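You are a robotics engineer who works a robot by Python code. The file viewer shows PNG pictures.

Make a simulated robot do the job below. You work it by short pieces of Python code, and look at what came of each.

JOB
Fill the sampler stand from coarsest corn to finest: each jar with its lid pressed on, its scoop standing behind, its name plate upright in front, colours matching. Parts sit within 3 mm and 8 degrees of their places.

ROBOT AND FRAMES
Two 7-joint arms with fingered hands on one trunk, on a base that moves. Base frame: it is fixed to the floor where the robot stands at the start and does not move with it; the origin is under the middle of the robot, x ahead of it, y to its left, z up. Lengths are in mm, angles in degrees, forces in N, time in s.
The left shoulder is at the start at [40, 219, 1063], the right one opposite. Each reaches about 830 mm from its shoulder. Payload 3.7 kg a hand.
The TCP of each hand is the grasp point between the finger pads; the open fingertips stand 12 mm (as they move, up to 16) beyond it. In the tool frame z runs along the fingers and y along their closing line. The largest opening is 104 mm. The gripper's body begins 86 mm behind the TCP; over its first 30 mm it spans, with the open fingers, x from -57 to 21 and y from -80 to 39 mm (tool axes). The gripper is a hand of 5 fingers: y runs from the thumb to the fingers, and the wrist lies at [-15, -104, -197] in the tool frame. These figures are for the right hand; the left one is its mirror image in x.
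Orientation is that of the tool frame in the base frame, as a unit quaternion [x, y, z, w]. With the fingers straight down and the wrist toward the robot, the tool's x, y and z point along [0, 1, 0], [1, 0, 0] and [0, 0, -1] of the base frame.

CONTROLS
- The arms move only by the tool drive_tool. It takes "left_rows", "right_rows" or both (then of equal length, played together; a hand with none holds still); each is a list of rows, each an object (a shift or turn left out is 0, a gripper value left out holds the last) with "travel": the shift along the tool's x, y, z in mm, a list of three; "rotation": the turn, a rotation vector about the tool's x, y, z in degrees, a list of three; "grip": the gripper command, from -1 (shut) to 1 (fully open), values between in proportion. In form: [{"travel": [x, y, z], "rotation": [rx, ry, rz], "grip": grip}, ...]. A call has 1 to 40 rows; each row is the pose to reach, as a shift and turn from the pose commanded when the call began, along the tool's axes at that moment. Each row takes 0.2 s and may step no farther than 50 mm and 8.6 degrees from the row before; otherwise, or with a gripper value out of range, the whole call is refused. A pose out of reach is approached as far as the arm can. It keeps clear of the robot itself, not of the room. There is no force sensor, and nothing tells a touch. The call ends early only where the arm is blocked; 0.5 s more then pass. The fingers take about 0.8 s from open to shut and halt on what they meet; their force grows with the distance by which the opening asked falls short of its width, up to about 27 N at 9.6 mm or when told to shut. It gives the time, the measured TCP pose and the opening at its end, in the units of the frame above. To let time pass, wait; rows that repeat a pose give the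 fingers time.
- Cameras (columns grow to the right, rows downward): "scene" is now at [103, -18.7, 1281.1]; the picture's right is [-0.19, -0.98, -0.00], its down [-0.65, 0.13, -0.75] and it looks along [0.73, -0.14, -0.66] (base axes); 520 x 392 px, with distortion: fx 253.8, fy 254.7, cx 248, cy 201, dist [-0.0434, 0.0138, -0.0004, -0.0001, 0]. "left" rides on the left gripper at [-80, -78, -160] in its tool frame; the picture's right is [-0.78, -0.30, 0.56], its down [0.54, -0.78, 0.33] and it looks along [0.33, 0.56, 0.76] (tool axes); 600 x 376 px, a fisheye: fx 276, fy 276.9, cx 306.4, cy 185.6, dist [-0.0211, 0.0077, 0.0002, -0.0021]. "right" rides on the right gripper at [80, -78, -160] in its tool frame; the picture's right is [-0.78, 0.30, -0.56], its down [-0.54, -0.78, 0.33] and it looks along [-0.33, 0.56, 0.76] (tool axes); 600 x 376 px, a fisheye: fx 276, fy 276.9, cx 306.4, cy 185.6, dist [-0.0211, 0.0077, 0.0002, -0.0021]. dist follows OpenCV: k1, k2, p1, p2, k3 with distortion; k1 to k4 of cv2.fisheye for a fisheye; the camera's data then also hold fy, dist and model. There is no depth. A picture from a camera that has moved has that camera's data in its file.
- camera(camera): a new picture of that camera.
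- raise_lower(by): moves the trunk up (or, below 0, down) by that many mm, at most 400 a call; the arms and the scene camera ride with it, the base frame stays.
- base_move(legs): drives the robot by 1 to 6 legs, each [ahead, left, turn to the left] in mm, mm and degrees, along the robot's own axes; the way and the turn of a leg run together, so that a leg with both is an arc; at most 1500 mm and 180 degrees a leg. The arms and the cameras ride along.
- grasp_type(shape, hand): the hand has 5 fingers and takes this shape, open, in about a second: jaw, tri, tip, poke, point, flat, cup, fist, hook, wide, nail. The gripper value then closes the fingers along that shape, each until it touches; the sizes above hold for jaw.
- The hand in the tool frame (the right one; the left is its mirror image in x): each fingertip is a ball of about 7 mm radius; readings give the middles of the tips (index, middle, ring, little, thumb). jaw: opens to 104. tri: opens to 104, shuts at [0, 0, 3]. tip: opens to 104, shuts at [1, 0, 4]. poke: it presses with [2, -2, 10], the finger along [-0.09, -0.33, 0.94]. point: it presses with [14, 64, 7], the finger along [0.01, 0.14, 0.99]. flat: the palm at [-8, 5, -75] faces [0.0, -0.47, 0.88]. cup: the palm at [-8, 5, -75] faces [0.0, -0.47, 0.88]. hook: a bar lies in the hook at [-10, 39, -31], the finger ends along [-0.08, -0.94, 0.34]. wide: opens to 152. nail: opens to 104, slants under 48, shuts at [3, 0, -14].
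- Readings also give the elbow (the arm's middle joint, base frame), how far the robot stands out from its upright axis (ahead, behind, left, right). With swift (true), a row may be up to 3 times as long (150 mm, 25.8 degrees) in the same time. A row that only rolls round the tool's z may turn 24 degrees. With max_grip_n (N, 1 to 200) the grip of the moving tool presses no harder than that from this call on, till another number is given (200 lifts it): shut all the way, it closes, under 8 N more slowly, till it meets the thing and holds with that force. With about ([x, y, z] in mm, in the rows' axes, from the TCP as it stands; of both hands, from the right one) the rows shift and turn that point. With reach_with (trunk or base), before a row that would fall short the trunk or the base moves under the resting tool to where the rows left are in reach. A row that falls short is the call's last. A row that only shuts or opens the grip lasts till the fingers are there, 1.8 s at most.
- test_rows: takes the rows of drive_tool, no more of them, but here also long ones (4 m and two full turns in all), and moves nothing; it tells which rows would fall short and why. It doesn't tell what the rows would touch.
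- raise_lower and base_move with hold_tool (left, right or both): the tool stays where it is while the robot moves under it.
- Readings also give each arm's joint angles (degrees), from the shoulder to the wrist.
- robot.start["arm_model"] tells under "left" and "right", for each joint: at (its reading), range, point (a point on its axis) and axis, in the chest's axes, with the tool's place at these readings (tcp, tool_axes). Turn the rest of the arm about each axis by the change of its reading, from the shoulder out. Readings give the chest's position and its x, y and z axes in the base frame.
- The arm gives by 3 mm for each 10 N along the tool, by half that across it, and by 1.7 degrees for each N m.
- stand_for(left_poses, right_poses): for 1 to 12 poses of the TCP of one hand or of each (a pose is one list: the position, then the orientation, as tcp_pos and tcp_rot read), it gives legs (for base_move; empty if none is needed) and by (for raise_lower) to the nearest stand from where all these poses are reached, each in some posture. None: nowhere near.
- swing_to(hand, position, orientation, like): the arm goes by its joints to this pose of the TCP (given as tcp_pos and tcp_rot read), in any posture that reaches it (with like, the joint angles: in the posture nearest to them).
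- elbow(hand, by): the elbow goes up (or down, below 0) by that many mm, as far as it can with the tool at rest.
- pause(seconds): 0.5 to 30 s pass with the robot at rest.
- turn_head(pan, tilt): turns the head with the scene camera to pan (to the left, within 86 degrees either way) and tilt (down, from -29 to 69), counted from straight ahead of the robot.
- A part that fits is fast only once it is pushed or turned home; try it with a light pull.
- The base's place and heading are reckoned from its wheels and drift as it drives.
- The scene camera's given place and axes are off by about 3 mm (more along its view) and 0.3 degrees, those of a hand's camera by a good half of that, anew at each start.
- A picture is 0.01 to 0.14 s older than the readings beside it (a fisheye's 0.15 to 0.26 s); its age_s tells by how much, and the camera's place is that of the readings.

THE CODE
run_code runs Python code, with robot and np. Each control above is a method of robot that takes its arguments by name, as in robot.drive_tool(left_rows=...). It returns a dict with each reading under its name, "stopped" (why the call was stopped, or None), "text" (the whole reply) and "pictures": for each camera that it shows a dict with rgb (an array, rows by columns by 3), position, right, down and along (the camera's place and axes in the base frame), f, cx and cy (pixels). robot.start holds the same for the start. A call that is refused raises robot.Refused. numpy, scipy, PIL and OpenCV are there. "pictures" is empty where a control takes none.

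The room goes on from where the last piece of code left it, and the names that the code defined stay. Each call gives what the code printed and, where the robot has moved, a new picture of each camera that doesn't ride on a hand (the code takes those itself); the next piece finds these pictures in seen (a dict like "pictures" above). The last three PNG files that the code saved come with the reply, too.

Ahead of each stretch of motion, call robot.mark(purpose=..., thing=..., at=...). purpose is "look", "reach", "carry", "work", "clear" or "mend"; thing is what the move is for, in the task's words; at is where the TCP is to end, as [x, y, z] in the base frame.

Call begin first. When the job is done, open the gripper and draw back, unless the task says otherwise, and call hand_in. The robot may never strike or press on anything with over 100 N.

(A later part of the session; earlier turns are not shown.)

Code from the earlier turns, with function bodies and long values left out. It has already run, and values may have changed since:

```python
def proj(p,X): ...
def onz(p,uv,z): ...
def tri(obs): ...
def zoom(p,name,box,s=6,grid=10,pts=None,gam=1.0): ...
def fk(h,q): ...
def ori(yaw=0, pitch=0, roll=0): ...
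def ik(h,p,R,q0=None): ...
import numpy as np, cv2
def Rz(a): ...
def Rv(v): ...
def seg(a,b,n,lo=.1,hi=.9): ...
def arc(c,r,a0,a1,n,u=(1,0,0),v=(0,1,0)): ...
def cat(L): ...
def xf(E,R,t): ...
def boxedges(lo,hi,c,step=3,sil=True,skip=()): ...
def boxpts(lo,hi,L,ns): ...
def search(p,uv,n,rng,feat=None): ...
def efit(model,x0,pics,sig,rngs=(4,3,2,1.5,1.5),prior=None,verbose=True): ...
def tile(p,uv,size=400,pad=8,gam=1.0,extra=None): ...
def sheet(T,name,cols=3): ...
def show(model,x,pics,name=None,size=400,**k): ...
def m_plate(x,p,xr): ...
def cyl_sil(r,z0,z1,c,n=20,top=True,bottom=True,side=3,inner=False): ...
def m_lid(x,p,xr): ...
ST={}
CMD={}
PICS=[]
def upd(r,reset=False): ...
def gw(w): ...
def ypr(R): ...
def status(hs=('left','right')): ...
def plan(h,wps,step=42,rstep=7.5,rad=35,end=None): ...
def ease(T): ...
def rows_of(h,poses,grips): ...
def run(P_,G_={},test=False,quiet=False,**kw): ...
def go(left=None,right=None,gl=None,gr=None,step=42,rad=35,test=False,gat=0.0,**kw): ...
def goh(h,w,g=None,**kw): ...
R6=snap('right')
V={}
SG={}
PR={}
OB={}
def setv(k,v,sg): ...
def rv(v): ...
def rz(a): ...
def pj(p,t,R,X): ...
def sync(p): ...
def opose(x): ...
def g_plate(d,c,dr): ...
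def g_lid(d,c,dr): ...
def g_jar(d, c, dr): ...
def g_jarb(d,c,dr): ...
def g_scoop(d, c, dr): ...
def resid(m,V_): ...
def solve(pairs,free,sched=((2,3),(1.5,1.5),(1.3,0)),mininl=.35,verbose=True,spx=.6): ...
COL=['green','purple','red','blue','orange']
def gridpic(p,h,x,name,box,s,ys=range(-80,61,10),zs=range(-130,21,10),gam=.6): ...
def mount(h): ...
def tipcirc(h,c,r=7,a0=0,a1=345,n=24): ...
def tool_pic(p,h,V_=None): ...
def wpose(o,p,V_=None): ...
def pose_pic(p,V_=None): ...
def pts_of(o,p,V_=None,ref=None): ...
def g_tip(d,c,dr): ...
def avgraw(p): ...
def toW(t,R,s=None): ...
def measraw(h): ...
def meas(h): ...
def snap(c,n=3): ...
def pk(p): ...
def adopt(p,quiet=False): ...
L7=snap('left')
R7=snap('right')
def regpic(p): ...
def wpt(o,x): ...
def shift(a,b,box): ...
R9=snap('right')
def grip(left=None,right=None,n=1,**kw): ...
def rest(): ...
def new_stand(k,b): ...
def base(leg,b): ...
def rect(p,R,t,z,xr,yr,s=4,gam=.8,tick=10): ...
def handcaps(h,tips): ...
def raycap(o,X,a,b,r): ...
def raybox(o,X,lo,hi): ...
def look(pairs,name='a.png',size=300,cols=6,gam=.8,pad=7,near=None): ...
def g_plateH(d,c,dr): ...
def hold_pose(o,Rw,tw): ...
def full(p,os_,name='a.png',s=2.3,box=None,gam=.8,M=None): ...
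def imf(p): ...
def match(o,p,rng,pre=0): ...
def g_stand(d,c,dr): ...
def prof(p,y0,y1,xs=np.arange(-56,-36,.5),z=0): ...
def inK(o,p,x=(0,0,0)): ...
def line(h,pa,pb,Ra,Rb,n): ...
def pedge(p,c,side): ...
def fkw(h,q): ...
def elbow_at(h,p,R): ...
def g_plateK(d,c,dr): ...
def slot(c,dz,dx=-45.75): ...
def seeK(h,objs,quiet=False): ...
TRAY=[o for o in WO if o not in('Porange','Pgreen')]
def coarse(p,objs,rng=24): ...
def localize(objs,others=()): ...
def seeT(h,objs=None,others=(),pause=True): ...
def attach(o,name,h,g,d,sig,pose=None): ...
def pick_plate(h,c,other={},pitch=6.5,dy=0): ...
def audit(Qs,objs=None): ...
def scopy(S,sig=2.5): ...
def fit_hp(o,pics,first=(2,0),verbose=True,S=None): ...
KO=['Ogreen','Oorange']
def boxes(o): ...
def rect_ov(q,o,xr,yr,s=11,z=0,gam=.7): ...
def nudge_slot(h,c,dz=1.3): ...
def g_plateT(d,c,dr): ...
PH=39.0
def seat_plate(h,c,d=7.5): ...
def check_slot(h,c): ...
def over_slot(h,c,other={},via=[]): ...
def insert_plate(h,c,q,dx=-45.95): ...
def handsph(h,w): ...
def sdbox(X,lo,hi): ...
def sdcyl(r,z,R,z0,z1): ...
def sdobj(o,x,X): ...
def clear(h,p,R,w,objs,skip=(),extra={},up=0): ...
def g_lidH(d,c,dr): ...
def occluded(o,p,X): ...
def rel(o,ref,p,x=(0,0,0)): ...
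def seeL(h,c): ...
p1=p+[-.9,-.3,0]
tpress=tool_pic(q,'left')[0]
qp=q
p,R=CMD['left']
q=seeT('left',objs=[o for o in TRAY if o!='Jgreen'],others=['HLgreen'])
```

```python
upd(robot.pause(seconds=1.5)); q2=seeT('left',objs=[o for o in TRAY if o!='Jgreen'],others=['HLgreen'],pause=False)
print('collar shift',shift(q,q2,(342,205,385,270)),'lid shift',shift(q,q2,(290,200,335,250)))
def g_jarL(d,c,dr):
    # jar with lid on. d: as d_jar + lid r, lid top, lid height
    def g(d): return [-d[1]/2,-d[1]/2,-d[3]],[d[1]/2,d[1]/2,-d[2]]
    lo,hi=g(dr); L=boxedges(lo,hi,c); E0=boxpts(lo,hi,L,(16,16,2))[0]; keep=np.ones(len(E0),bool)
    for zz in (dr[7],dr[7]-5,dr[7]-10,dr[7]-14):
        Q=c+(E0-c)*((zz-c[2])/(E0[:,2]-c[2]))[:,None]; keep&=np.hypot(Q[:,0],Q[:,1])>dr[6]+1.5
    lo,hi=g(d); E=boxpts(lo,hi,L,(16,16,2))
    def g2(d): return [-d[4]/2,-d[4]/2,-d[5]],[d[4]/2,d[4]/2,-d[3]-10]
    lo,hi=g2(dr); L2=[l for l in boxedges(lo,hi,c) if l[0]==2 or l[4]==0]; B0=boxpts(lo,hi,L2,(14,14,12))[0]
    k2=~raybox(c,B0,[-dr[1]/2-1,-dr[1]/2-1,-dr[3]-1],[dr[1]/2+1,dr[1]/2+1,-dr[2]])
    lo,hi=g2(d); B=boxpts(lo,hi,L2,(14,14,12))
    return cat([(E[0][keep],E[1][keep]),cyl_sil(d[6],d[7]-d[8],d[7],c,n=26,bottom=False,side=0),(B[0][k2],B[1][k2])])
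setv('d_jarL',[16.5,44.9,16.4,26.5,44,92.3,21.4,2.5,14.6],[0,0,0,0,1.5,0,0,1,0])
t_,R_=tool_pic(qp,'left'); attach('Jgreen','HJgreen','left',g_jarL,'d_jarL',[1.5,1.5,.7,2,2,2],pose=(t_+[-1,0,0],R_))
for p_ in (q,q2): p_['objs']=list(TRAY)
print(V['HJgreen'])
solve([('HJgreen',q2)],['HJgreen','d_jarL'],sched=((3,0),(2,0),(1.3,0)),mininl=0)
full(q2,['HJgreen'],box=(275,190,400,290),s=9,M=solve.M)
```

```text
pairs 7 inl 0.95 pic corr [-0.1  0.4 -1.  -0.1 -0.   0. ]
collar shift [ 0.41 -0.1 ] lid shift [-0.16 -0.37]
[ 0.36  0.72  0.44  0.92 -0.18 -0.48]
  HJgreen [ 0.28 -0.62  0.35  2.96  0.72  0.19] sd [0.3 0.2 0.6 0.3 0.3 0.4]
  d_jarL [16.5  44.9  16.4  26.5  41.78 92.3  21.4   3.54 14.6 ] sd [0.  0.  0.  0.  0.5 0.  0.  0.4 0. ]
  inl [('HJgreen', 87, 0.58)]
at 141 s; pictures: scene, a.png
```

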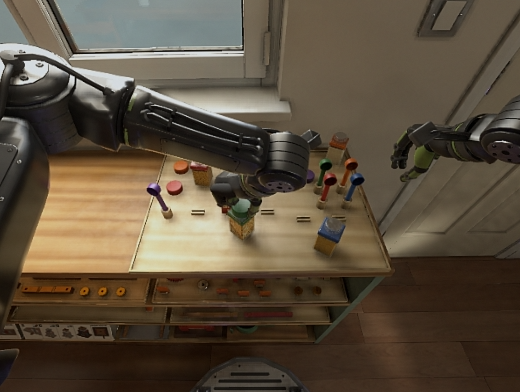

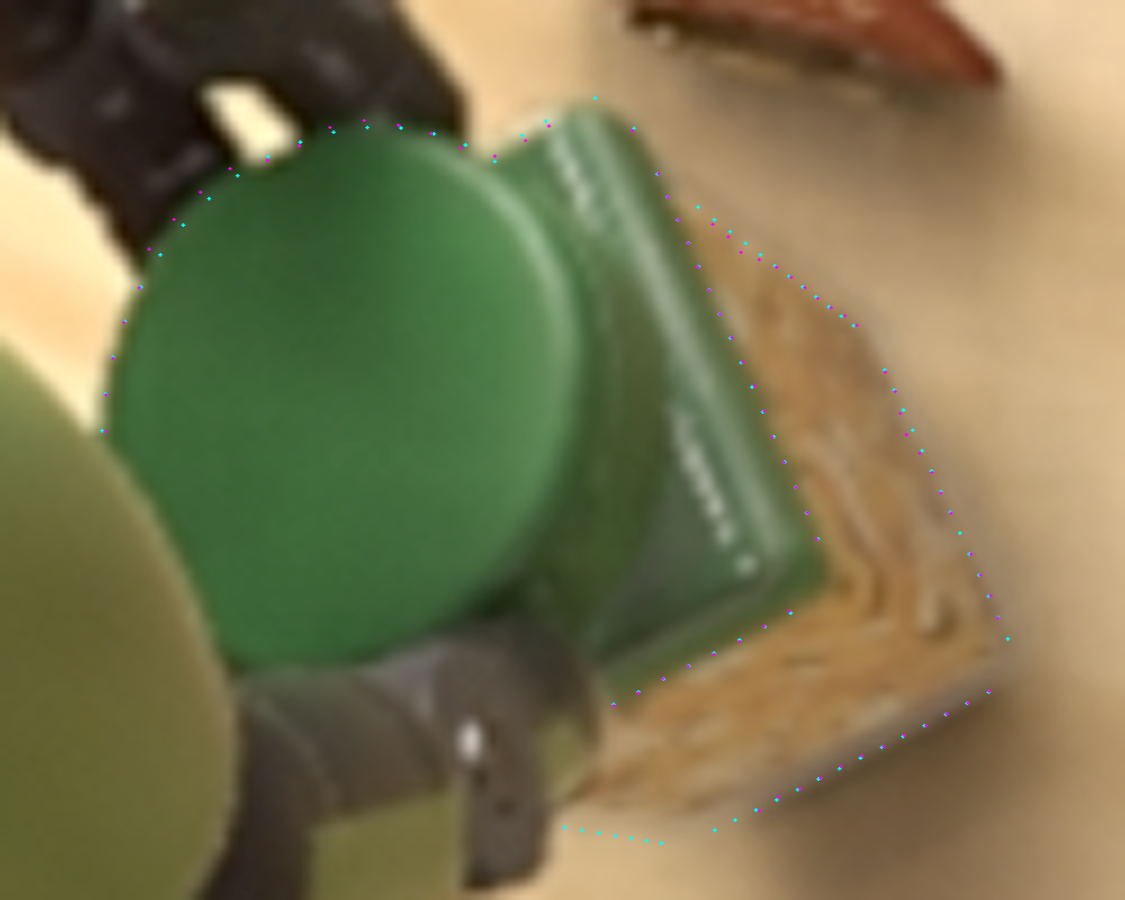

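```python
def g_grain(d,c,dr):
    def g2(d): return [-d[0]/2,-d[0]/2,-d[1]],[d[0]/2,d[0]/2,-38]
    lo,hi=g2(dr); L2=[l for l in boxedges(lo,hi,c) if l[0]==2 or l[4]==0]; B0=boxpts(lo,hi,L2,(14,14,12))[0]
    k2=~raybox(c,B0,[-23.5,-23.5,-28],[23.5,23.5,-16]); lo,hi=g2(d); B=boxpts(lo,hi,L2,(14,14,12)); return B[0][k2],B[1][k2]
setv('d_grain',[40,89],[3,4]); prs=[]
for c,p_ in(('red',PICS[79]),('purple',L7),('purple',R7),('purple',R9),('purple',PICS[47]),('green',PICS[47]),('green',PICS[48]),('red',L7),('red',R6),('purple',R6)):
    o='G'+c; OB[o]=(g_grain,'d_grain'); setv(o,V['J'+c],0); prs.append((o,p_))
    p_['objs']=[x for x in p_.get('objs',[]) if x[0]!='J']
solve(prs,['d_grain'],sched=((3,0),(2,0),(1.3,0)),mininl=0)
look(prs[:6],'a.png',450,3,gam=.7,pad=10)
```

```text
d_grain [40.25 88.89] sd [0.1 0.1]
  inl [('Gred', 79, 0.79), ('Gpurple', 12, 0.85), ('Gpurple', 13, 0.9), ('Gpurple', 17, 0.86), ('Gpurple', 47, 0.92), ('Ggreen', 47, 0.61), ('Ggreen', 48, 0.71), ('Gred', 12, 0.73), ('Gred', 11, 0.81), ('Gpurple', 11, 0.88)]
at 141 s; pictures: a.png
```

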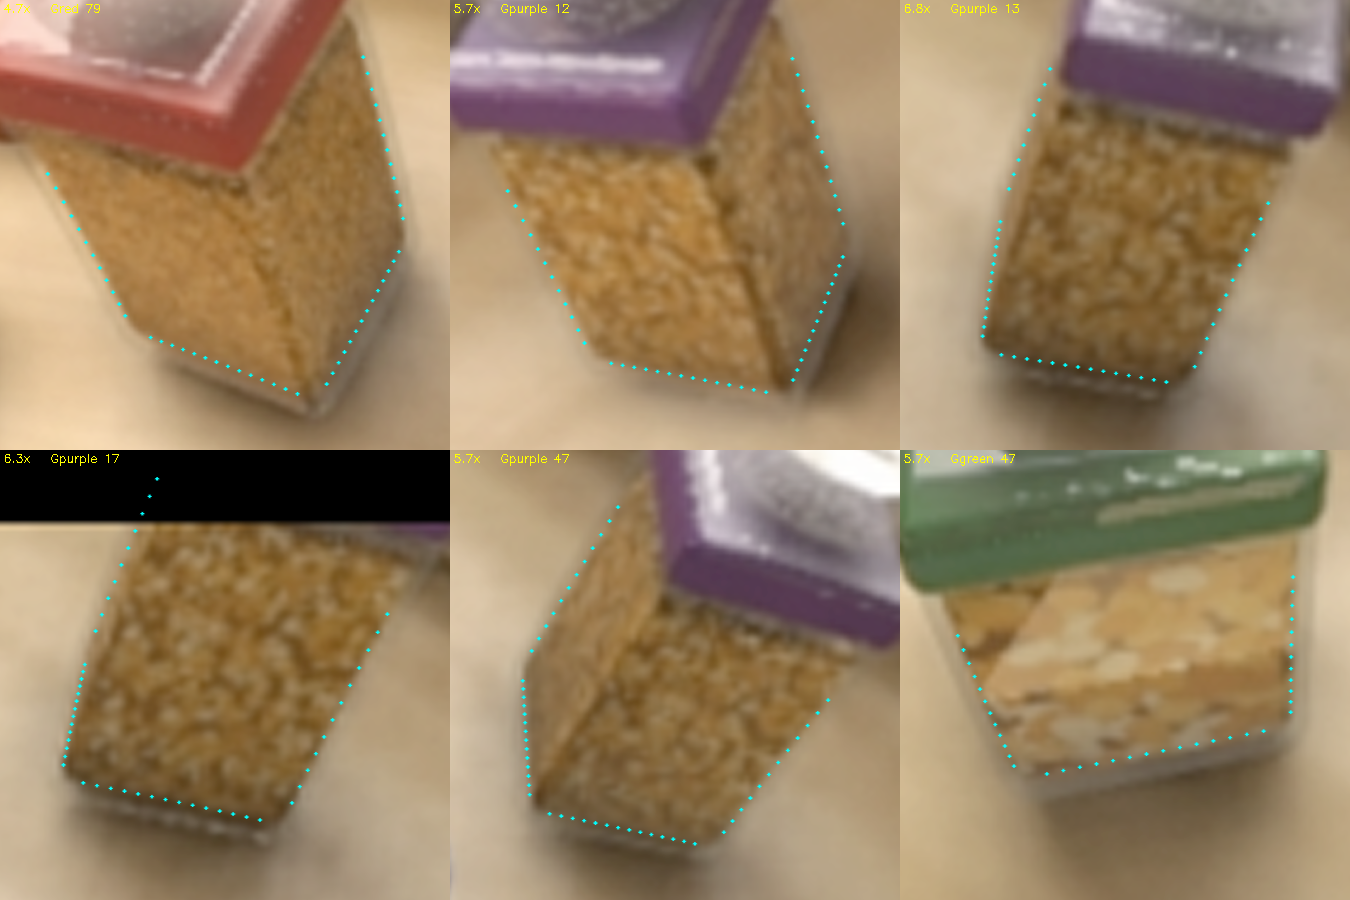

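```python
V['d_jarL'][4:6]=[40.25,88.9]; PR['d_jarL']=V['d_jarL'].copy(); SG['d_jarL'][4]=0
V['HJgreen']=PR['HJgreen'].copy(); solve([('HJgreen',q2)],['HJgreen','d_jarL'],sched=((3,0),(2,0),(1.3,0)),mininl=0)
adopt(q2); pl,Rl=CMD['left']
Rx=seeT('right',pause=False); adopt(Rx)
o='Pred'; p=wpt(o,[.3,0,-5.5]); R=ori(V[o][5],8); print(clear('right',p,R,20,TRAY,[o],{},up=100))
robot.mark(purpose='carry',thing='green jar',at=[450,-195,1005])
p,R=pick_plate('right','red',other={'left':[(pl+[0,0,60],Rl),([435,-380,1005],ori(20)),([450,-195,1005],ori(-2.4))]},pitch=8)
go(right=[(p+[0,0,14],R),(p-R[:,2]*50+[0,0,10],R)],step=12,rad=3)
q=seeT('right',others=['HPred']); SG['HPred'][3:]=[1.5,8,4]; fit_hp('HPred',[q],first=(3,0)); full(q,['HPred'],box=(220,170,360,290),s=5)
Lx=snap('left'); Lx['objs']=[]; solve([('HJgreen',Lx)],['HJgreen'],sched=((3,0),(2,0),(1.3,0)),mininl=0); full(Lx,['HJgreen'],'b.png',box=(275,190,400,290),s=6)
```

```text
HJgreen [ 0.17 -0.24  0.07  1.96 -0.06 -0.02] sd [0.3 0.2 0.6 0.2 0.2 0.4]
  d_jarL [16.5  44.9  16.4  26.5  40.25 88.9  21.4   3.96 14.6 ] sd [0.  0.  0.  0.  0.  0.  0.  0.5 0. ]
  inl [('HJgreen', 87, 0.61)]
left true tcp [ 438.4 -497.7  928.1] ypr [43.9 -0.6 -0.5] vs cmd [1.7 0.4 0.6] [0.2 0.1 0. ]
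  pairs 10 inl 0.86 pic corr [ 0.5  0.6 -0.9 -0.1 -0.1  0. ]
right true tcp [ 460.2 -828.4  999.5] ypr [-3.1  6.4  0. ] vs cmd [ 0.2  1.6 -0.5] [ 0.  -0.1  0.1]
(28.1, 'Lblue')
left tcp [ 451.  -197.3 1003.3] ypr [-2.7  0.4  0.1] err [ 1.  -2.3 -1.7] [ 0.1 -0.4 -0.3] w 30.9 q [118, 79, -110, 126, 71, -68, 51] t 144.5
right tcp [ 494.3 -474.1  894.6] ypr [-2.7  7.8 -0. ] err [ 0.3 -0.6  2.4] [ 0.   0.2 -0.3] w 20.4 q [74, 13, -87, 104, 30, -92, 88] t 144.5
  pairs 6 inl 0.88 pic corr [ 0.1  0.5  0.2 -0.1  0.1 -0.1]
right true tcp [ 494.3 -475.4  893.5] ypr [-2.6  7.8 -0.1] vs cmd [ 0.2 -1.9  1.3] [-0.1  0.2 -0.3]
right tcp [ 498.7 -472.4  862.7] ypr [-2.1  8.3 -0. ] err [0.5 1.3 0.2] [-0.  -0.3  0.2] w 0.4 q [71, 12, -89, 101, 26, -89, 89] t 147.5
  tips right [[7.5, 6.3, 4.5], [-9.2, 4.8, 4.0], [-0.3, -7.6, 2.5]]
right tcp [ 491.4 -470.8  921.2] ypr [-2.1  8.4 -0.1] err [ 0.2  2.5 -0.8] [-0.1 -0.4  0.2] w 0.3 q [76, 12, -85, 105, 32, -95, 87] t 149.4
  pairs 3 inl 0.94 pic corr [ 0.2 -0.   0.9 -0.1 -0.  -0.1]
HPred [ 1.6 -2.5  3.5  1.6  7.8 -1.8] sd [0.1 0.3 0.4 0.7 0.3 0.8]
  HJgreen [ 0.18 -0.12  0.4   1.87 -0.27 -0.48] sd [0.3 0.2 0.5 0.2 0.2 0.4]
  inl [('HJgreen', 91, 0.67)]
at 150 s; pictures: scene, a.png, b.png
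```

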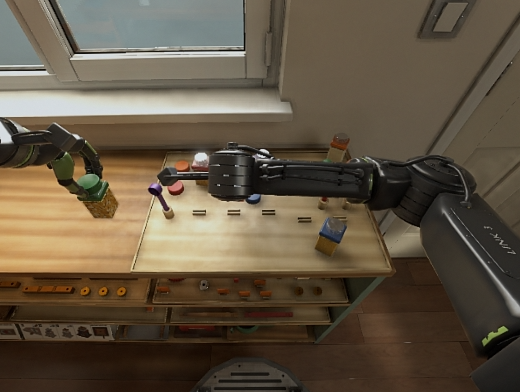

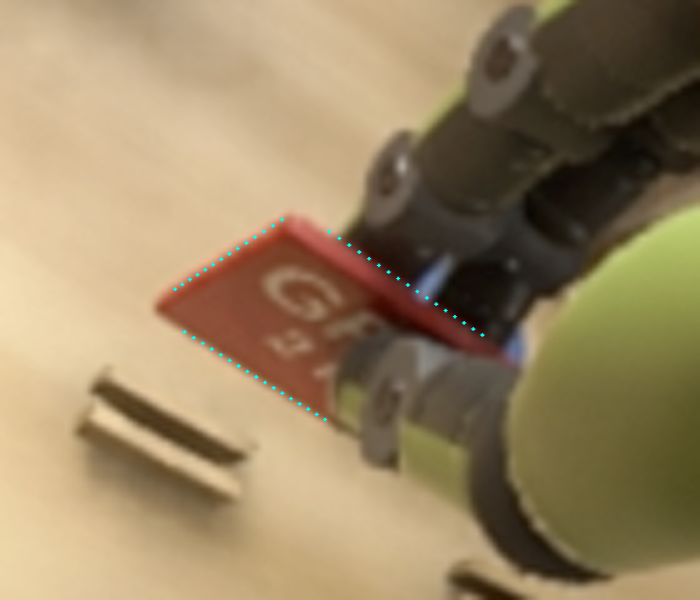

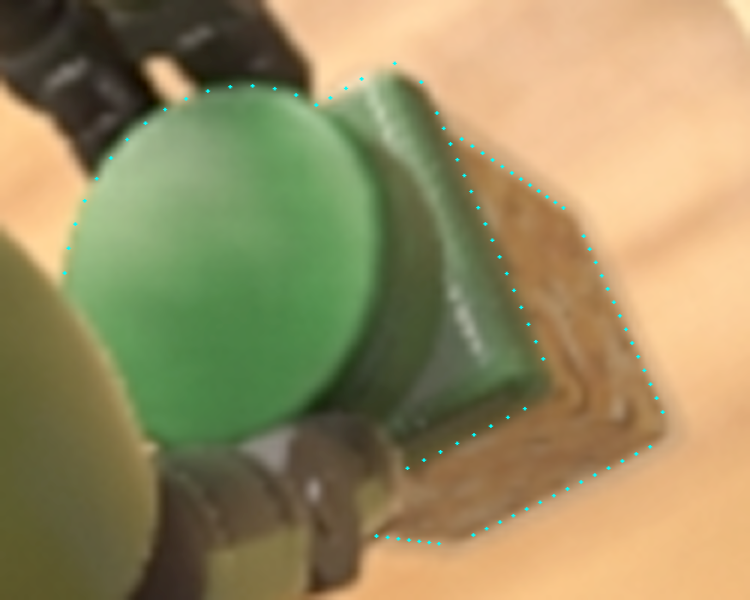

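```python
adopt(q); p,R=CMD['right']
robot.mark(purpose='carry',thing='green jar and red name plate',at=[500,600,1005])
go(right=[(p+[0,0,45],None),([490,-570,990],None)],step=42,rad=20)
base([6,830,0],[560,420,0])
Q=localize(['K'],KO+['HJgreen','HPred']); print(CMD['left'][0],CMD['right'][0],ST['left_elbow'])
c_=scopy(Q[0]); solve([('HJgreen',Q[1]),('HJgreen',c_)],['HJgreen',pk(c_)],sched=((3,0),(2,0),(1.3,0)),mininl=0)
fit_hp('HPred',[Q[2]],S=Q[0])
look([('HJgreen',Q[1]),('HJgreen',c_),('HPred',Q[2])],'a.png',450,3,gam=.6)
```

```text
right true tcp [ 492.  -472.   920.4] ypr [-2.1  8.2 -0.1] vs cmd [ 0.8  1.4 -1.7] [-0.2 -0.2  0.2]
right tcp [ 490.3 -570.2  990.3] ypr [-2.1  8.4 -0.1] err [ 0.3 -0.2  0.3] [ 0.  -0.1  0. ] w 0.3 q [83, 30, -77, 118, 43, -95, 80] t 151.4
[25.5, 313.4, -1.9] 156.3
coarse [ 4.6 16.  -2.  -0.5] s6 [17.7 -2.4 -0.3] pairs 3 inl 0.96 [[0.1, -0.3, 0.1, -0.1, -0.0, 0.0], [0.2, 0.6, 0.9, -0.0, 0.1, -0.0], [0.4, 0.2, -0.2, -0.0, -0.1, -0.0]]
[ 493.45  613.18 1003.57] [532.5  236.43 989.5 ] [157.3, 834.9, 1181.3]
  HJgreen [ 0.21 -0.15  0.67  1.48  0.1  -0.85] sd [0.3 0.2 0.5 0.2 0.2 0.4]
  inl [('HJgreen', 93, 0.61), ('HJgreen', 95, 0.86)]
HPred [ 1.6 -2.9  3.7  1.7  8.  -1.3] sd [0.1 0.2 0.4 0.7 0.3 0.7]
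at 157 s; pictures: scene, a.png
```

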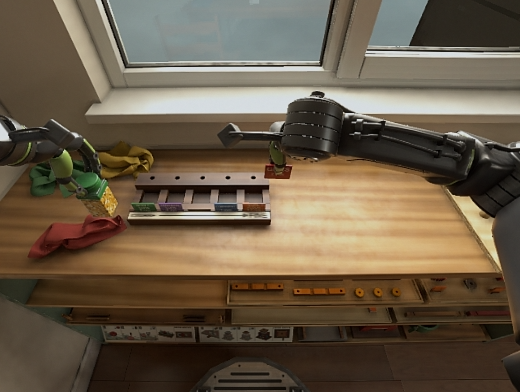

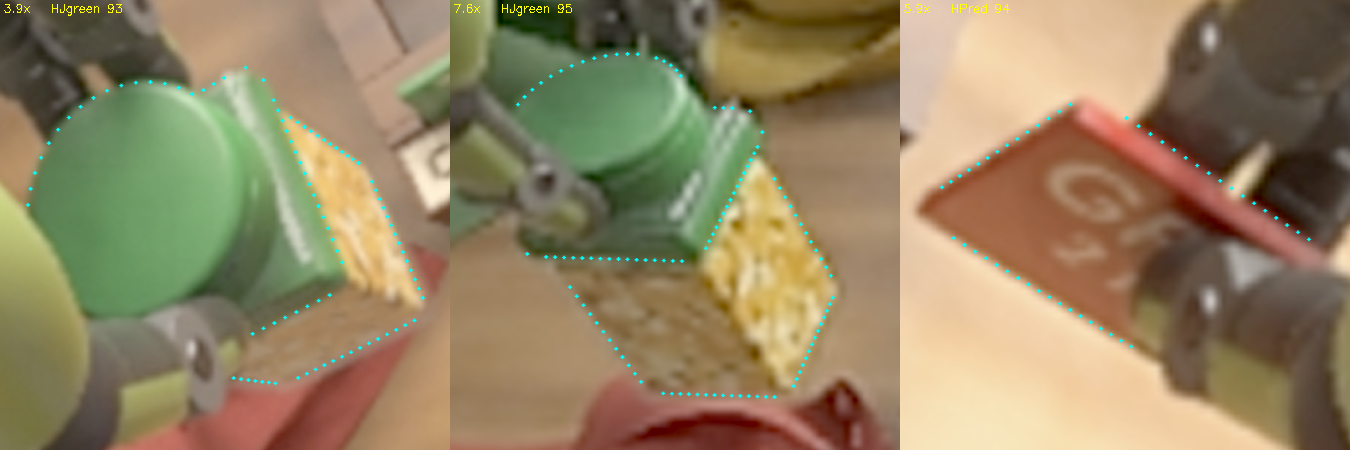

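```python
JH=92.3
def pocket(c,dz,dx=-.3):
    Rk,tk=opose(V['K']); y=(2-COL.index(c))*68.0; return Rk,tk+Rk@[dx,y,JH+dz]
def boxes(o):
    k=o[0] if o[0]!='H' else o[1]
    return {'P':[([-2.5,-28.5,-38],[2.5,28.5,1])],'O':[([-2.5,-28.5,-28],[2.5,28.5,1])],'L':[([-21,-21,-15],[21,21,1])],'J':[([-23.5,-23.5,-92],[23.5,23.5,-14]),([-20,-20,-15],[20,20,4])],'N':[([-23.5,-23.5,-92],[23.5,23.5,-14]),([-20,-20,-15],[20,20,4])],'S':[([-9,-14,-14],[8,14,14]),([-6,-6,-100],[6,6,0])],'U':[([-9,-14,-14],[8,14,14]),([-6,-6,-100],[6,6,0])]}.get(k,[])
def check_pocket(h,c,fit=True):
    o='HJ'+c; q=seeK(h,KO+[o]); adopt(q)
    if fit: solve([(o,q)],[o],sched=((2,0),(1.3,0)),mininl=0,verbose=0)
    b,a=inK(o,q,(0,0,-JH)); y0=(2-COL.index(c))*68.
    print(V[o].round(1),'foot err',(b-[-.3,y0,0]).round(1),a.round(1))
    sheet([rect_ov(q,o,(-45,45),(y0-50,y0+50),s=8)],'b.png',1); return q
def over_pocket(h,c,other={},via=[]):
    o='HJ'+c; PR[o]=V[o].copy(); SG[o][:]=[.4,.4,.4,1,1,1]
    p,R=hold_pose(o,*pocket(c,6,-2.3)); robot.mark(purpose='carry',thing=c+' jar',at=p.tolist())
    go(**{h:via+[(p+[-1,0,45],R),(p+[0,0,12],R),(p,R)]},**other,step=36,rad=12)
    return check_pocket(h,c)
q=over_pocket('left','green')
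```

```text
left tcp [581.8 555.  949.1] ypr [-1.4  0.4 -1.5] err [-0.7 -0.   1.2] [-0.  -0.2  0.1] w 31.2 q [108, 59, -112, 109, 64, -58, 61] t 158.6
  K inl 0.93 pic corr [ 0.5 -1.2 -0.4  0.  -0.   0. ]
left true tcp [582.5 553.9 949.5] ypr [-1.5  0.4 -1.5] vs cmd [ 0.1 -1.1  1.5] [ 0.1 -0.2  0. ]
[ 0.1 -0.2  0.7  1.6  0.1 -1.1] foot err [-1.6 -0.9  7.6] [ 0.1 -0.2 -0.2]
at 159 s; pictures: scene, b.png
```

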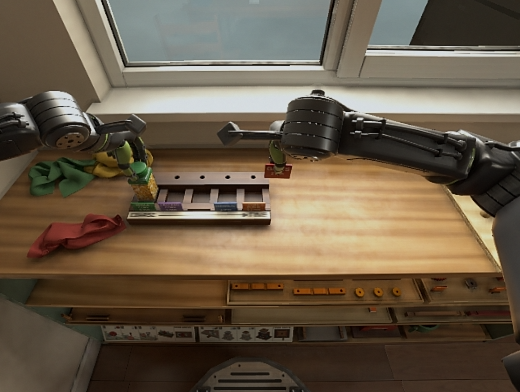

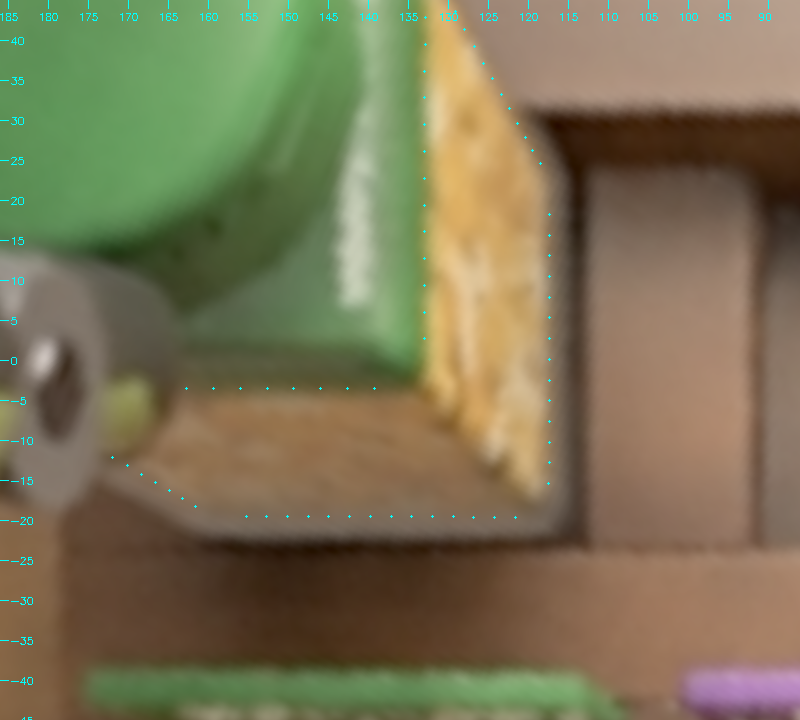

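```python
def enter_pocket(h,c,q,gain=.8,depth=3):
    o='HJ'+c; b,a=inK(o,q,(0,0,-JH)); y0=(2-COL.index(c))*68.; Rk,tk=opose(V['K']); d=Rk@np.r_[-.2-b[0],y0-b[1],0]*gain; p,R=CMD[h]; z=b[2]
    run({h:[(p+d+[0,0,min(0,4-z)],R),(p+d+[0,0,min(0,1.5-z)],R),(p+d+[0,0,-z-depth],R)]},quiet=True)
    q2=seeK(h,KO+[o]); e=tool_pic(q2,h)[0]-CMD[h][0]; print('follow err',e.round(1),'foot',(inK(o,q2,(0,0,-JH))[0]-[-.3,y0,0]).round(1))
    sheet([rect_ov(q2,o,(-45,45),(y0-50,y0+50),s=7)],'b.png',1); return e,q2
e,q2=enter_pocket('left','green',q)
```

```text
K inl 0.90 pic corr [ 1.   0.  -0.4 -0.   0.   0.1]
follow err [ 1.  -1.5  5.4] foot [ 1.  -1.6  2.4]
at 160 s; pictures: scene, b.png
```

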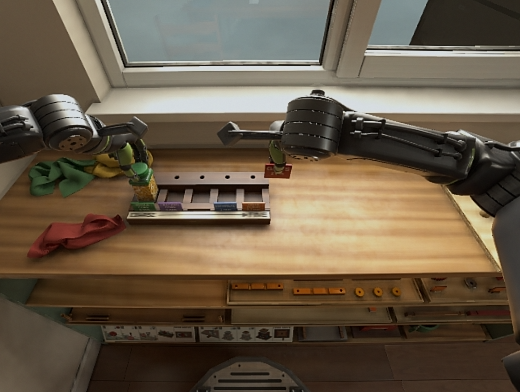

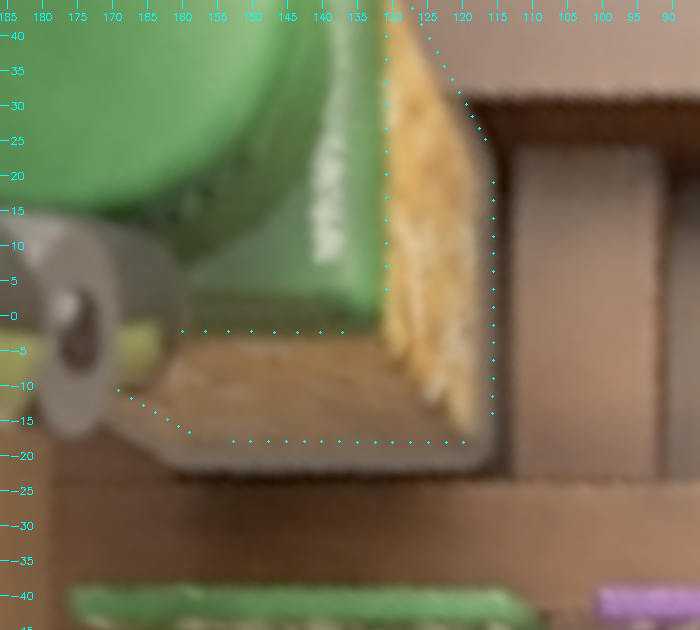

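```python
JH=94.4
p,R=CMD['left']; Rk,tk=opose(V['K']); a=Rk@[-.2,-1.5,0]
robot.mark(purpose='mend',thing='green jar',at=(p+a).tolist())
run({'left':[(p+[0,0,6],R),(p+a+[0,0,6.3],R),(p+a+[0,0,4],R),(p+a+[0,0,1.5],R)]},quiet=True)
q3=seeK('left',KO+['HJgreen']); print(tool_pic(q3,'left')[0]-CMD['left'][0])
solve([('HJgreen',q3)],['HJgreen'],sched=((3,0),(1.3,0)),mininl=0); print(inK('HJgreen',q3,(0,0,-JH)))
sheet([rect_ov(q3,'HJgreen',(-45,45),(136-50,136+50),s=7)],'b.png',1)
```

```text
K inl 0.92 pic corr [ 0.3  0.2 -0.6 -0.1  0.  -0. ]
[ 0.04 -0.81  3.74]
  HJgreen [ 0.19 -0.08  0.83  2.22  0.51 -0.93] sd [0.2 0.2 0.3 0.2 0.2 0.4]
  inl [('HJgreen', 99, 0.52)]
(array([ -0.92, 134.91,   0.25]), array([ 0.9 , -0.04, -0.17]))
at 162 s; pictures: scene, b.png
```

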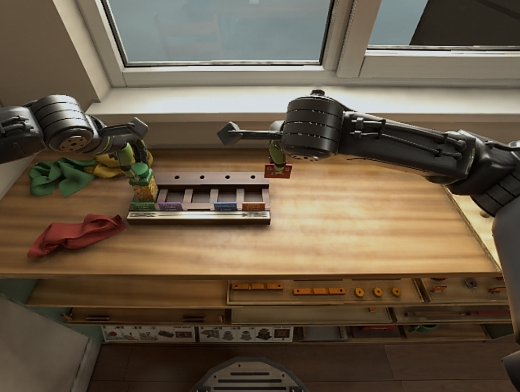

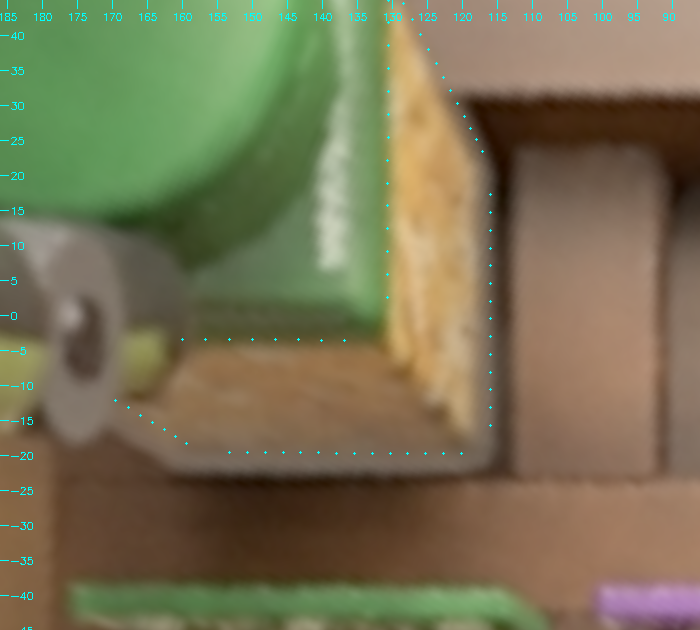

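```python
p,R=CMD['left']; a=Rk@[0,-1.2,0]
run({'left':[(p+[0,0,5.8],R),(p+a+[0,0,5.8],R)]},quiet=True)
q4=seeK('left',KO+['HJgreen']); t4=tool_pic(q4,'left')[0]; print(t4-CMD['left'][0],t4-tool_pic(q3,'left')[0])
def footpic(qs,c,side):
    Rk,tk=opose(V['K']); y0=(2-COL.index(c))*68.
    sheet([rect(q_,Rk,tk,0,(-30,8),(y0-34,y0+34),14,gam=.6,tick=2) for q_ in qs],'b.png',1)
footpic([q3,q4],'green',-1)
```

```text
K inl 0.90 pic corr [ 0.3 -0.4  0.3 -0.  -0.   0. ]
[-0.44 -0.06 -0.31] [-0.53 -0.45  1.75]
at 163 s; pictures: scene, b.png
```

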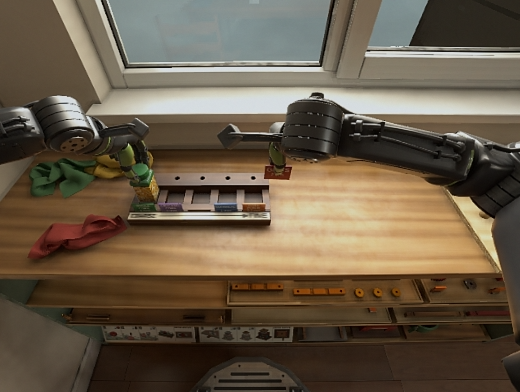

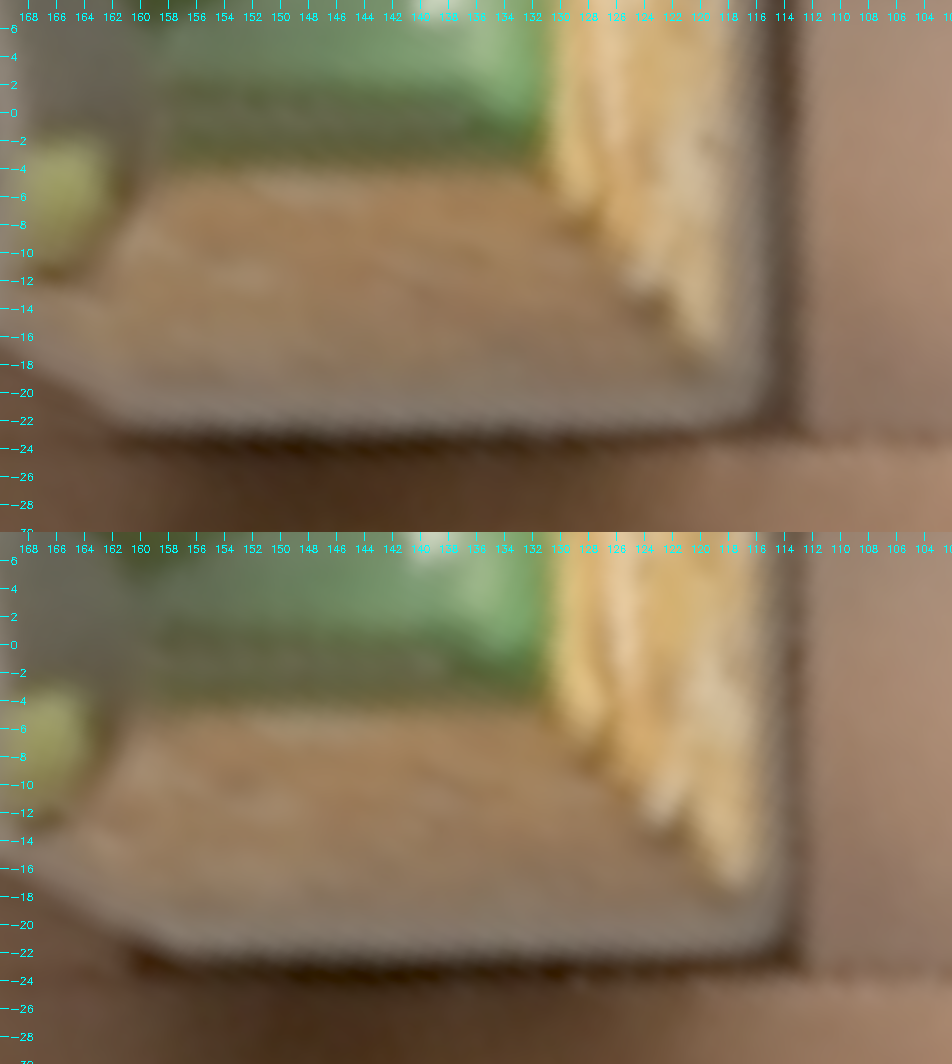

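```python
p,R=CMD['left']; a=Rk@[0,.3,0]
robot.mark(purpose='carry',thing='green jar',at=(p+[0,0,-14]).tolist())
run({'left':[(p+a+[0,0,-2],R),(p+a+[0,0,-5],R)]},quiet=True)
q5=seeK('left',KO+['HJgreen']); t5=tool_pic(q5,'left')[0]; print(t5-CMD['left'][0])
footpic([q5],'green',-1)
```

```text
K inl 0.91 pic corr [ 1.  -0.6 -0.4 -0.   0.   0.1]
[-0.29  0.43 -0.2 ]
at 165 s; pictures: scene, b.png
```

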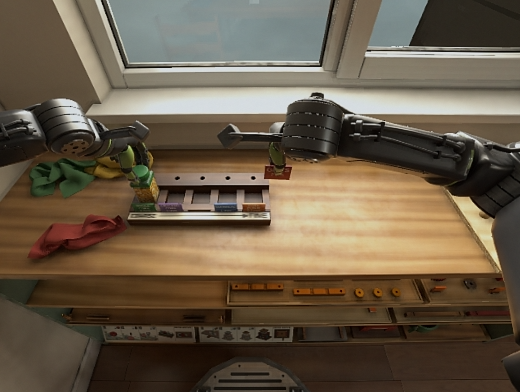

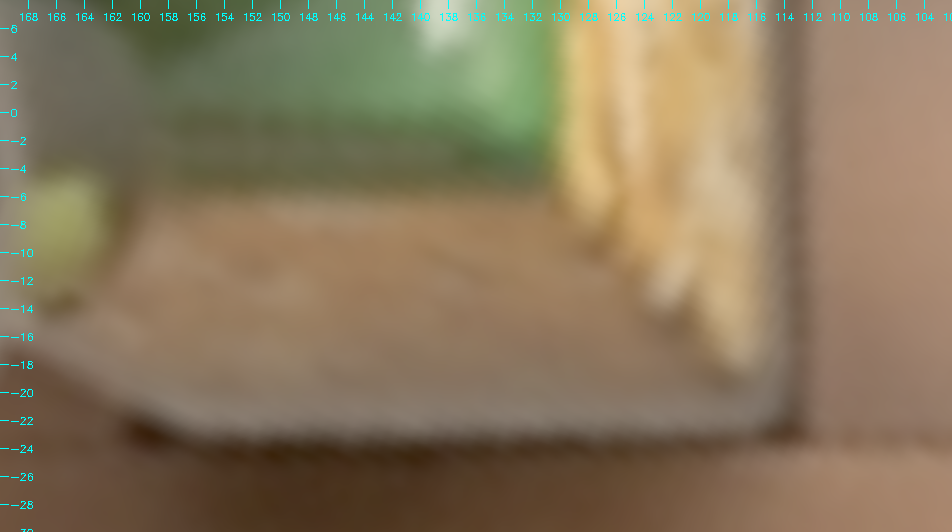

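```python
def seat_jar(h,c,d):
    p,R=CMD[h]; run({h:[(p+[0,0,-d*.4],R),(p+[0,0,-d*.8],R),(p+[0,0,-d],R)]})
    robot.mark(purpose='clear',thing=c+' jar',at=(p+[0,0,60]).tolist()); grip(**{h:gw(53)})
    Rk,t_=pocket(c,-12.5); OB['N'+c]=(g_jarN,'d_jarL'); setv('N'+c,np.r_[t_,0,0,V['K'][5]],[2,2,2,2,2,3]); KO.append('N'+c)
def g_jarN(d,c,dr):
    def g(d): return [-d[1]/2,-d[1]/2,-d[3]],[d[1]/2,d[1]/2,-d[2]]
    lo,hi=g(dr); L=boxedges(lo,hi,c); E0=boxpts(lo,hi,L,(14,14,2))[0]; keep=np.ones(len(E0),bool)
    for zz in (dr[7],dr[7]-5,dr[7]-10,dr[7]-14):
        Q=c+(E0-c)*((zz-c[2])/(E0[:,2]-c[2]))[:,None]; keep&=np.hypot(Q[:,0],Q[:,1])>dr[6]+1.5
    lo,hi=g(d); E=boxpts(lo,hi,L,(14,14,2))
    return cat([(E[0][keep],E[1][keep]),cyl_sil(d[6],d[7]-d[8],d[7],c,n=26,bottom=False,side=0)])
seat_jar('left','green',10.5)
def corner_pose(h,c,roll,gap,z,dx=-45.95):
    """plate with its camera-side bottom corner `gap` from the slot's end, at height z"""
    sd=1 if h=='right' else -1; Rk,tk=opose(V['K']); y0=(2-COL.index(c))*68.
    Rw=Rk@rv([-sd*roll,0,0]); return hold_pose('HP'+c,Rw,tk+Rk@[dx,y0+sd*(28.4-gap),z]-Rw@[0,sd*27.45,-PH])
PR['HPred'][1:]=V['HPred'][1:]; SG['HPred'][1:]=[1,.7,.6,4,1]
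pl,Rl=CMD['left']; p,R=corner_pose('right','red',3.5,2.5,4)
robot.mark(purpose='carry',thing='red name plate',at=p.tolist())
go(left=[(pl+[0,0,50],Rl),([580,700,1020],ori(-2.4))],right=[(p+[0,0,50],R),(p+[0,0,10],R),(p,R)],step=36,rad=12)
print(ST['left_elbow'])
def check_corner(h,c):
    o='HP'+c; sd=1 if h=='right' else -1; q=seeK(h,KO+[o]); adopt(q); fit_hp(o,[q]); b,a=inK(o,q,(0,sd*27.45,-PH)); y0=(2-COL.index(c))*68.
    print('corner x err %.1f gap %.1f z %.1f'%(b[0]+45.95,28.4-sd*(b[1]-y0),b[2]),a.round(1))
    sheet([rect_ov(q,o,(-58,-15),(y0-40,y0+40))],'b.png',1); return q
q=check_corner('right','red')
```

```text
left tcp [582.1 553.  931.4] ypr [-1.4  0.4 -1.5] err [-1.5  0.8  0.7] [-0.1 -0.   0.1] w 31.3 q [105, 58, -113, 109, 61, -56, 63] t 165.3
left tcp [584.9 552.8 931.6] ypr [-1.4  0.3 -1.5] err [1.3 0.5 0.9] [-0.   0.1  0.1] w 54.1 q [105, 58, -113, 109, 61, -56, 64] t 166.6
  tips left [[-8.8, 34.2, 4.3], [8.6, 34.3, 4.2], [-0.1, -35.0, 2.8]]
left tcp [ 579.6  700.1 1018.7] ypr [-2.4  0.1 -0.1] err [-0.4  0.1 -1.3] [-0.1 -0.1 -0. ] w 54.0 q [115, 74, -108, 98, 82, -62, 27] t 168.7
right tcp [535.6 424.8 892.3] ypr [-0.5  8.  -5.3] err [3.1 0.7 1.6] [-0.  -0.1 -0. ] w 0.0 q [78, -6, -92, 86, 33, -94, 88] t 168.7
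[184.6, 827.7, 1189.8]
  K inl 0.77 pic corr [ 0.   0.3 -0.2 -0.1 -0.   0. ]
right true tcp [534.6 424.4 891.6] ypr [-0.4  8.  -5.2] vs cmd [2.1 0.2 0.9] [0. 0. 0.]
HPred [ 1.6 -2.6  3.   2.   9.  -0.7] sd [0.1 0.2 0.3 0.5 0.3 0.6]
corner x err 1.2 gap 1.8 z 4.4 [-3.1  1.   0.6]
at 169 s; pictures: scene, b.png
```

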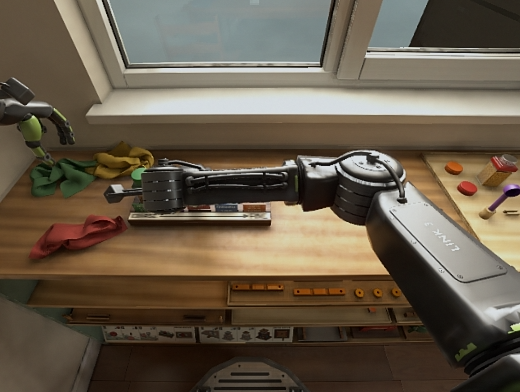

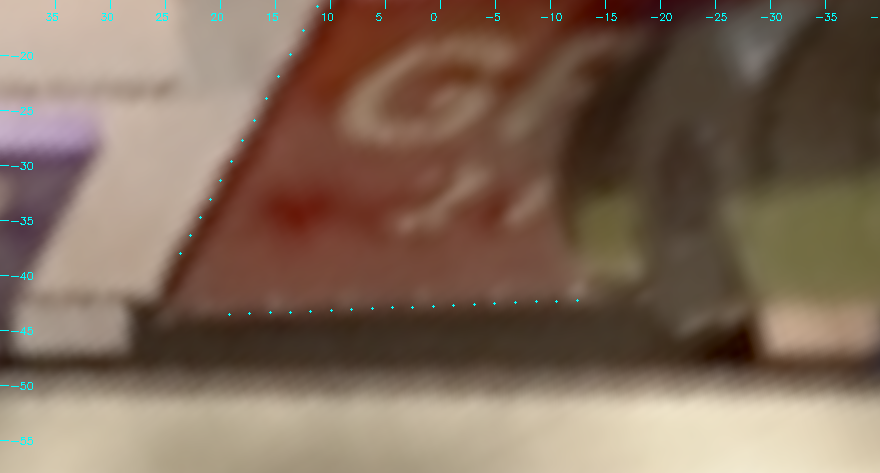

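```python
h='right';c='red'
rows=[corner_pose(h,c,3.2,1.9,2,-45.75),corner_pose(h,c,3.2,1.9,-1.6,-45.75),corner_pose(h,c,3.2,0,-1.8,-45.75),corner_pose(h,c,2,0,-3,-45.75),corner_pose(h,c,1,.2,-4.5,-45.75)]
run({h:rows},quiet=True)
q2=seeK(h,KO+['HPred']); print(tool_pic(q2,h)[0]-CMD[h][0])
sheet([rect_ov(q2,'HPred',(-58,-15),(-40,40))],'b.png',1)
```

```text
K inl 0.76 pic corr [ 0.4  0.8  0.2 -0.1  0.  -0. ]
[-1.48 -0.98  0.17]
at 171 s; pictures: scene, b.png
```

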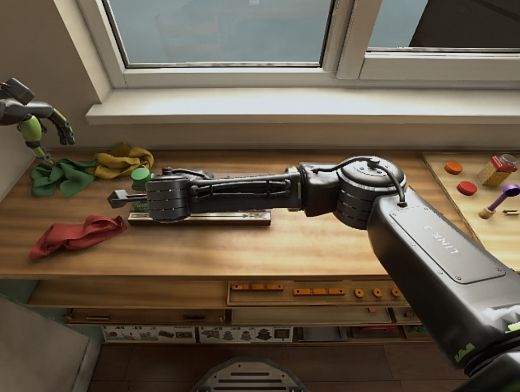

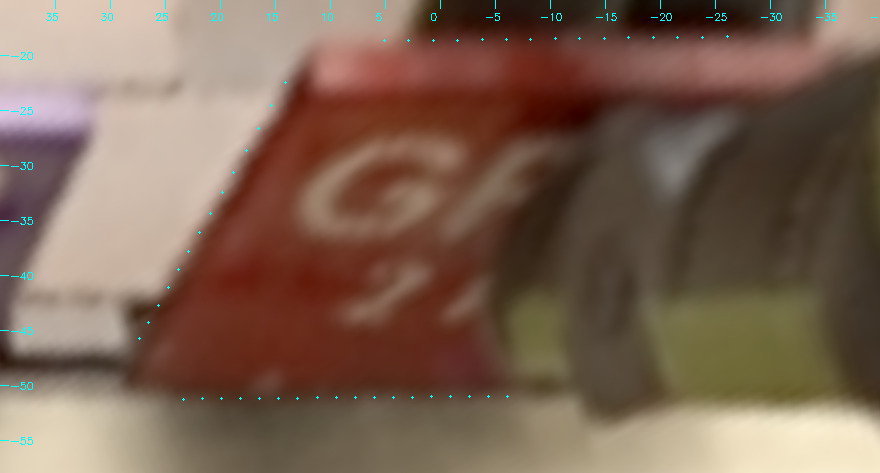

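```python
run({h:[corner_pose(h,c,0,.3,-8,-45.2),corner_pose(h,c,0,.4,-12,-45.0)]})
q3=seeK(h,KO+['HPred']); print(tool_pic(q3,h)[0]-CMD[h][0])
sheet([rect_ov(q3,'HPred',(-58,-15),(-40,40))],'b.png',1)
```

```text
right tcp [532.3 424.6 880. ] ypr [-1.6  9.5 -2.1] err [-1.2  0.7  6.1] [-0.  -0.4 -0.1] w 0.0 q [76, -4, -92, 88, 30, -92, 92] t 171.9
  K inl 0.78 pic corr [ 0.6  0.1 -0.4 -0.1 -0.   0. ]
[-1.02 -0.37  5.37]
at 172 s; pictures: scene, b.png
```

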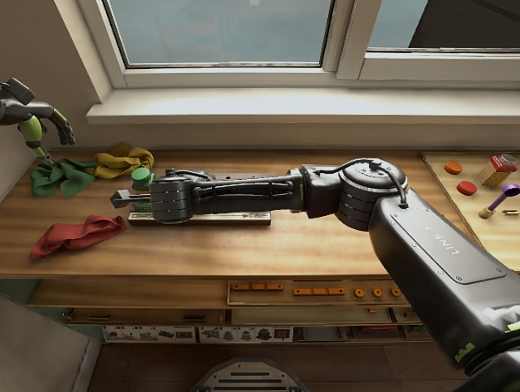

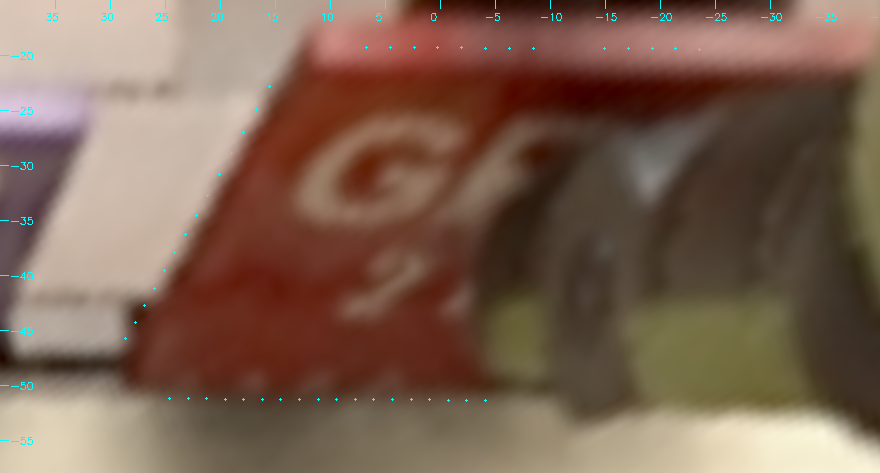

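```python
t3=tool_pic(q3,h)[0]; p,R=CMD[h]; Rk,tk=opose(V['K']); a=Rk@[2.2,-1.5,0]
robot.mark(purpose='mend',thing='red name plate',at=(p+a+[0,0,8]).tolist())
R2=Rk@rv([-2.5,0,0])@Rk.T@R
run({h:[(p+[0,0,7.5],R),(p+a+Rk@[0,1.2,8.8],R2)]},quiet=True)
q4=seeK(h,KO+['HPred']); t4=tool_pic(q4,h)[0]; print(t4-CMD[h][0],Rk.T@(t4-t3))
sheet([rect(q4,Rk,tk,0,(-58,-15),(-40,40),11,gam=.7,tick=2)],'b.png',1)
print(Rk.T@(pose_pic(q4)[0]-tk))
```

```text
K inl 0.77 pic corr [ 0.4 -0.1  0.3 -0.1 -0.  -0. ]
[-1.03 -1.13 -2.  ] [ 2.21 -1.06  1.43]
[-148.5    93.95  169.77]
at 174 s; pictures: scene, b.png
```

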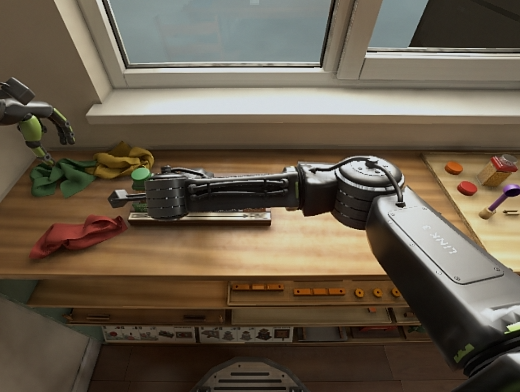

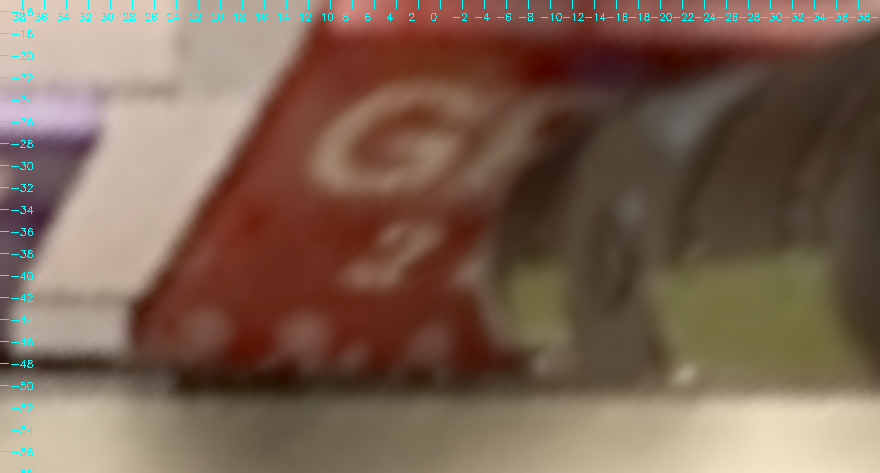

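```python
p,R=CMD[h]; run({h:[(p+Rk@[.8,0,3],R)]},quiet=True)
q5=seeK(h,KO+['HPred']); t5=tool_pic(q5,h)[0]; print(t5-CMD[h][0],Rk.T@(t5-t3))
o='HPred'; keep=V[o].copy()
def fit_free(o,q,z,sz=.2,sig=(3,3,2,8,4)):
    PR[o]=V[o].copy(); PR[o][2]=z; SG[o][:]=[sig[0],sig[1],sz,sig[2],sig[3],sig[4]]
    solve([(o,q)],[o],sched=((3.5,0),(2,0),(1.3,0)),mininl=0,verbose=0); return V[o].round(1)
tt,RT=tool_pic(q3,h); zt=tk[2]+PH-tt[2]; print('ztop at contact',zt)
V[o]=np.array([1.6,-2.6,zt,2,11,-.7]); print(fit_free(o,q3,zt),*inK(o,q3,(0,27.45,-PH)),inK(o,q3,(0,-27.45,-PH))[0])
for q_ in (q4,q5): print(fit_free(o,q_,zt-.7),*inK(o,q_,(0,27.45,-PH)),inK(o,q_,(0,-27.45,-PH))[0])
sheet([rect_ov(q5,o,(-58,-10),(-40,40))],'b.png',1)
```

```text
K inl 0.75 pic corr [ 0.2  0.1 -0.5 -0.1  0.  -0. ]
[-1.78 -1.3  -2.16] [ 2.27 -1.26  4.27]
ztop at contact 10.064442817815575
[ 0.1 -1.9 10.1  2.4 10.1 -0.6] [-49.22  28.84   0.22] [ 0.43  0.81 -0.1 ] [-49.32 -26.06  -0.19]
[-0.5 -1.   9.4  4.7  9.4 -2.2] [-46.61  28.77   0.65] [-0.05  0.64 -1.37] [-47.92 -26.11   0.71]
[-0.5 -1.   9.4  4.8  9.5 -1.9] [-46.8   28.54   3.5 ] [-0.01  0.69 -1.1 ] [-47.85 -26.35   3.52]
at 175 s; pictures: scene, b.png
```

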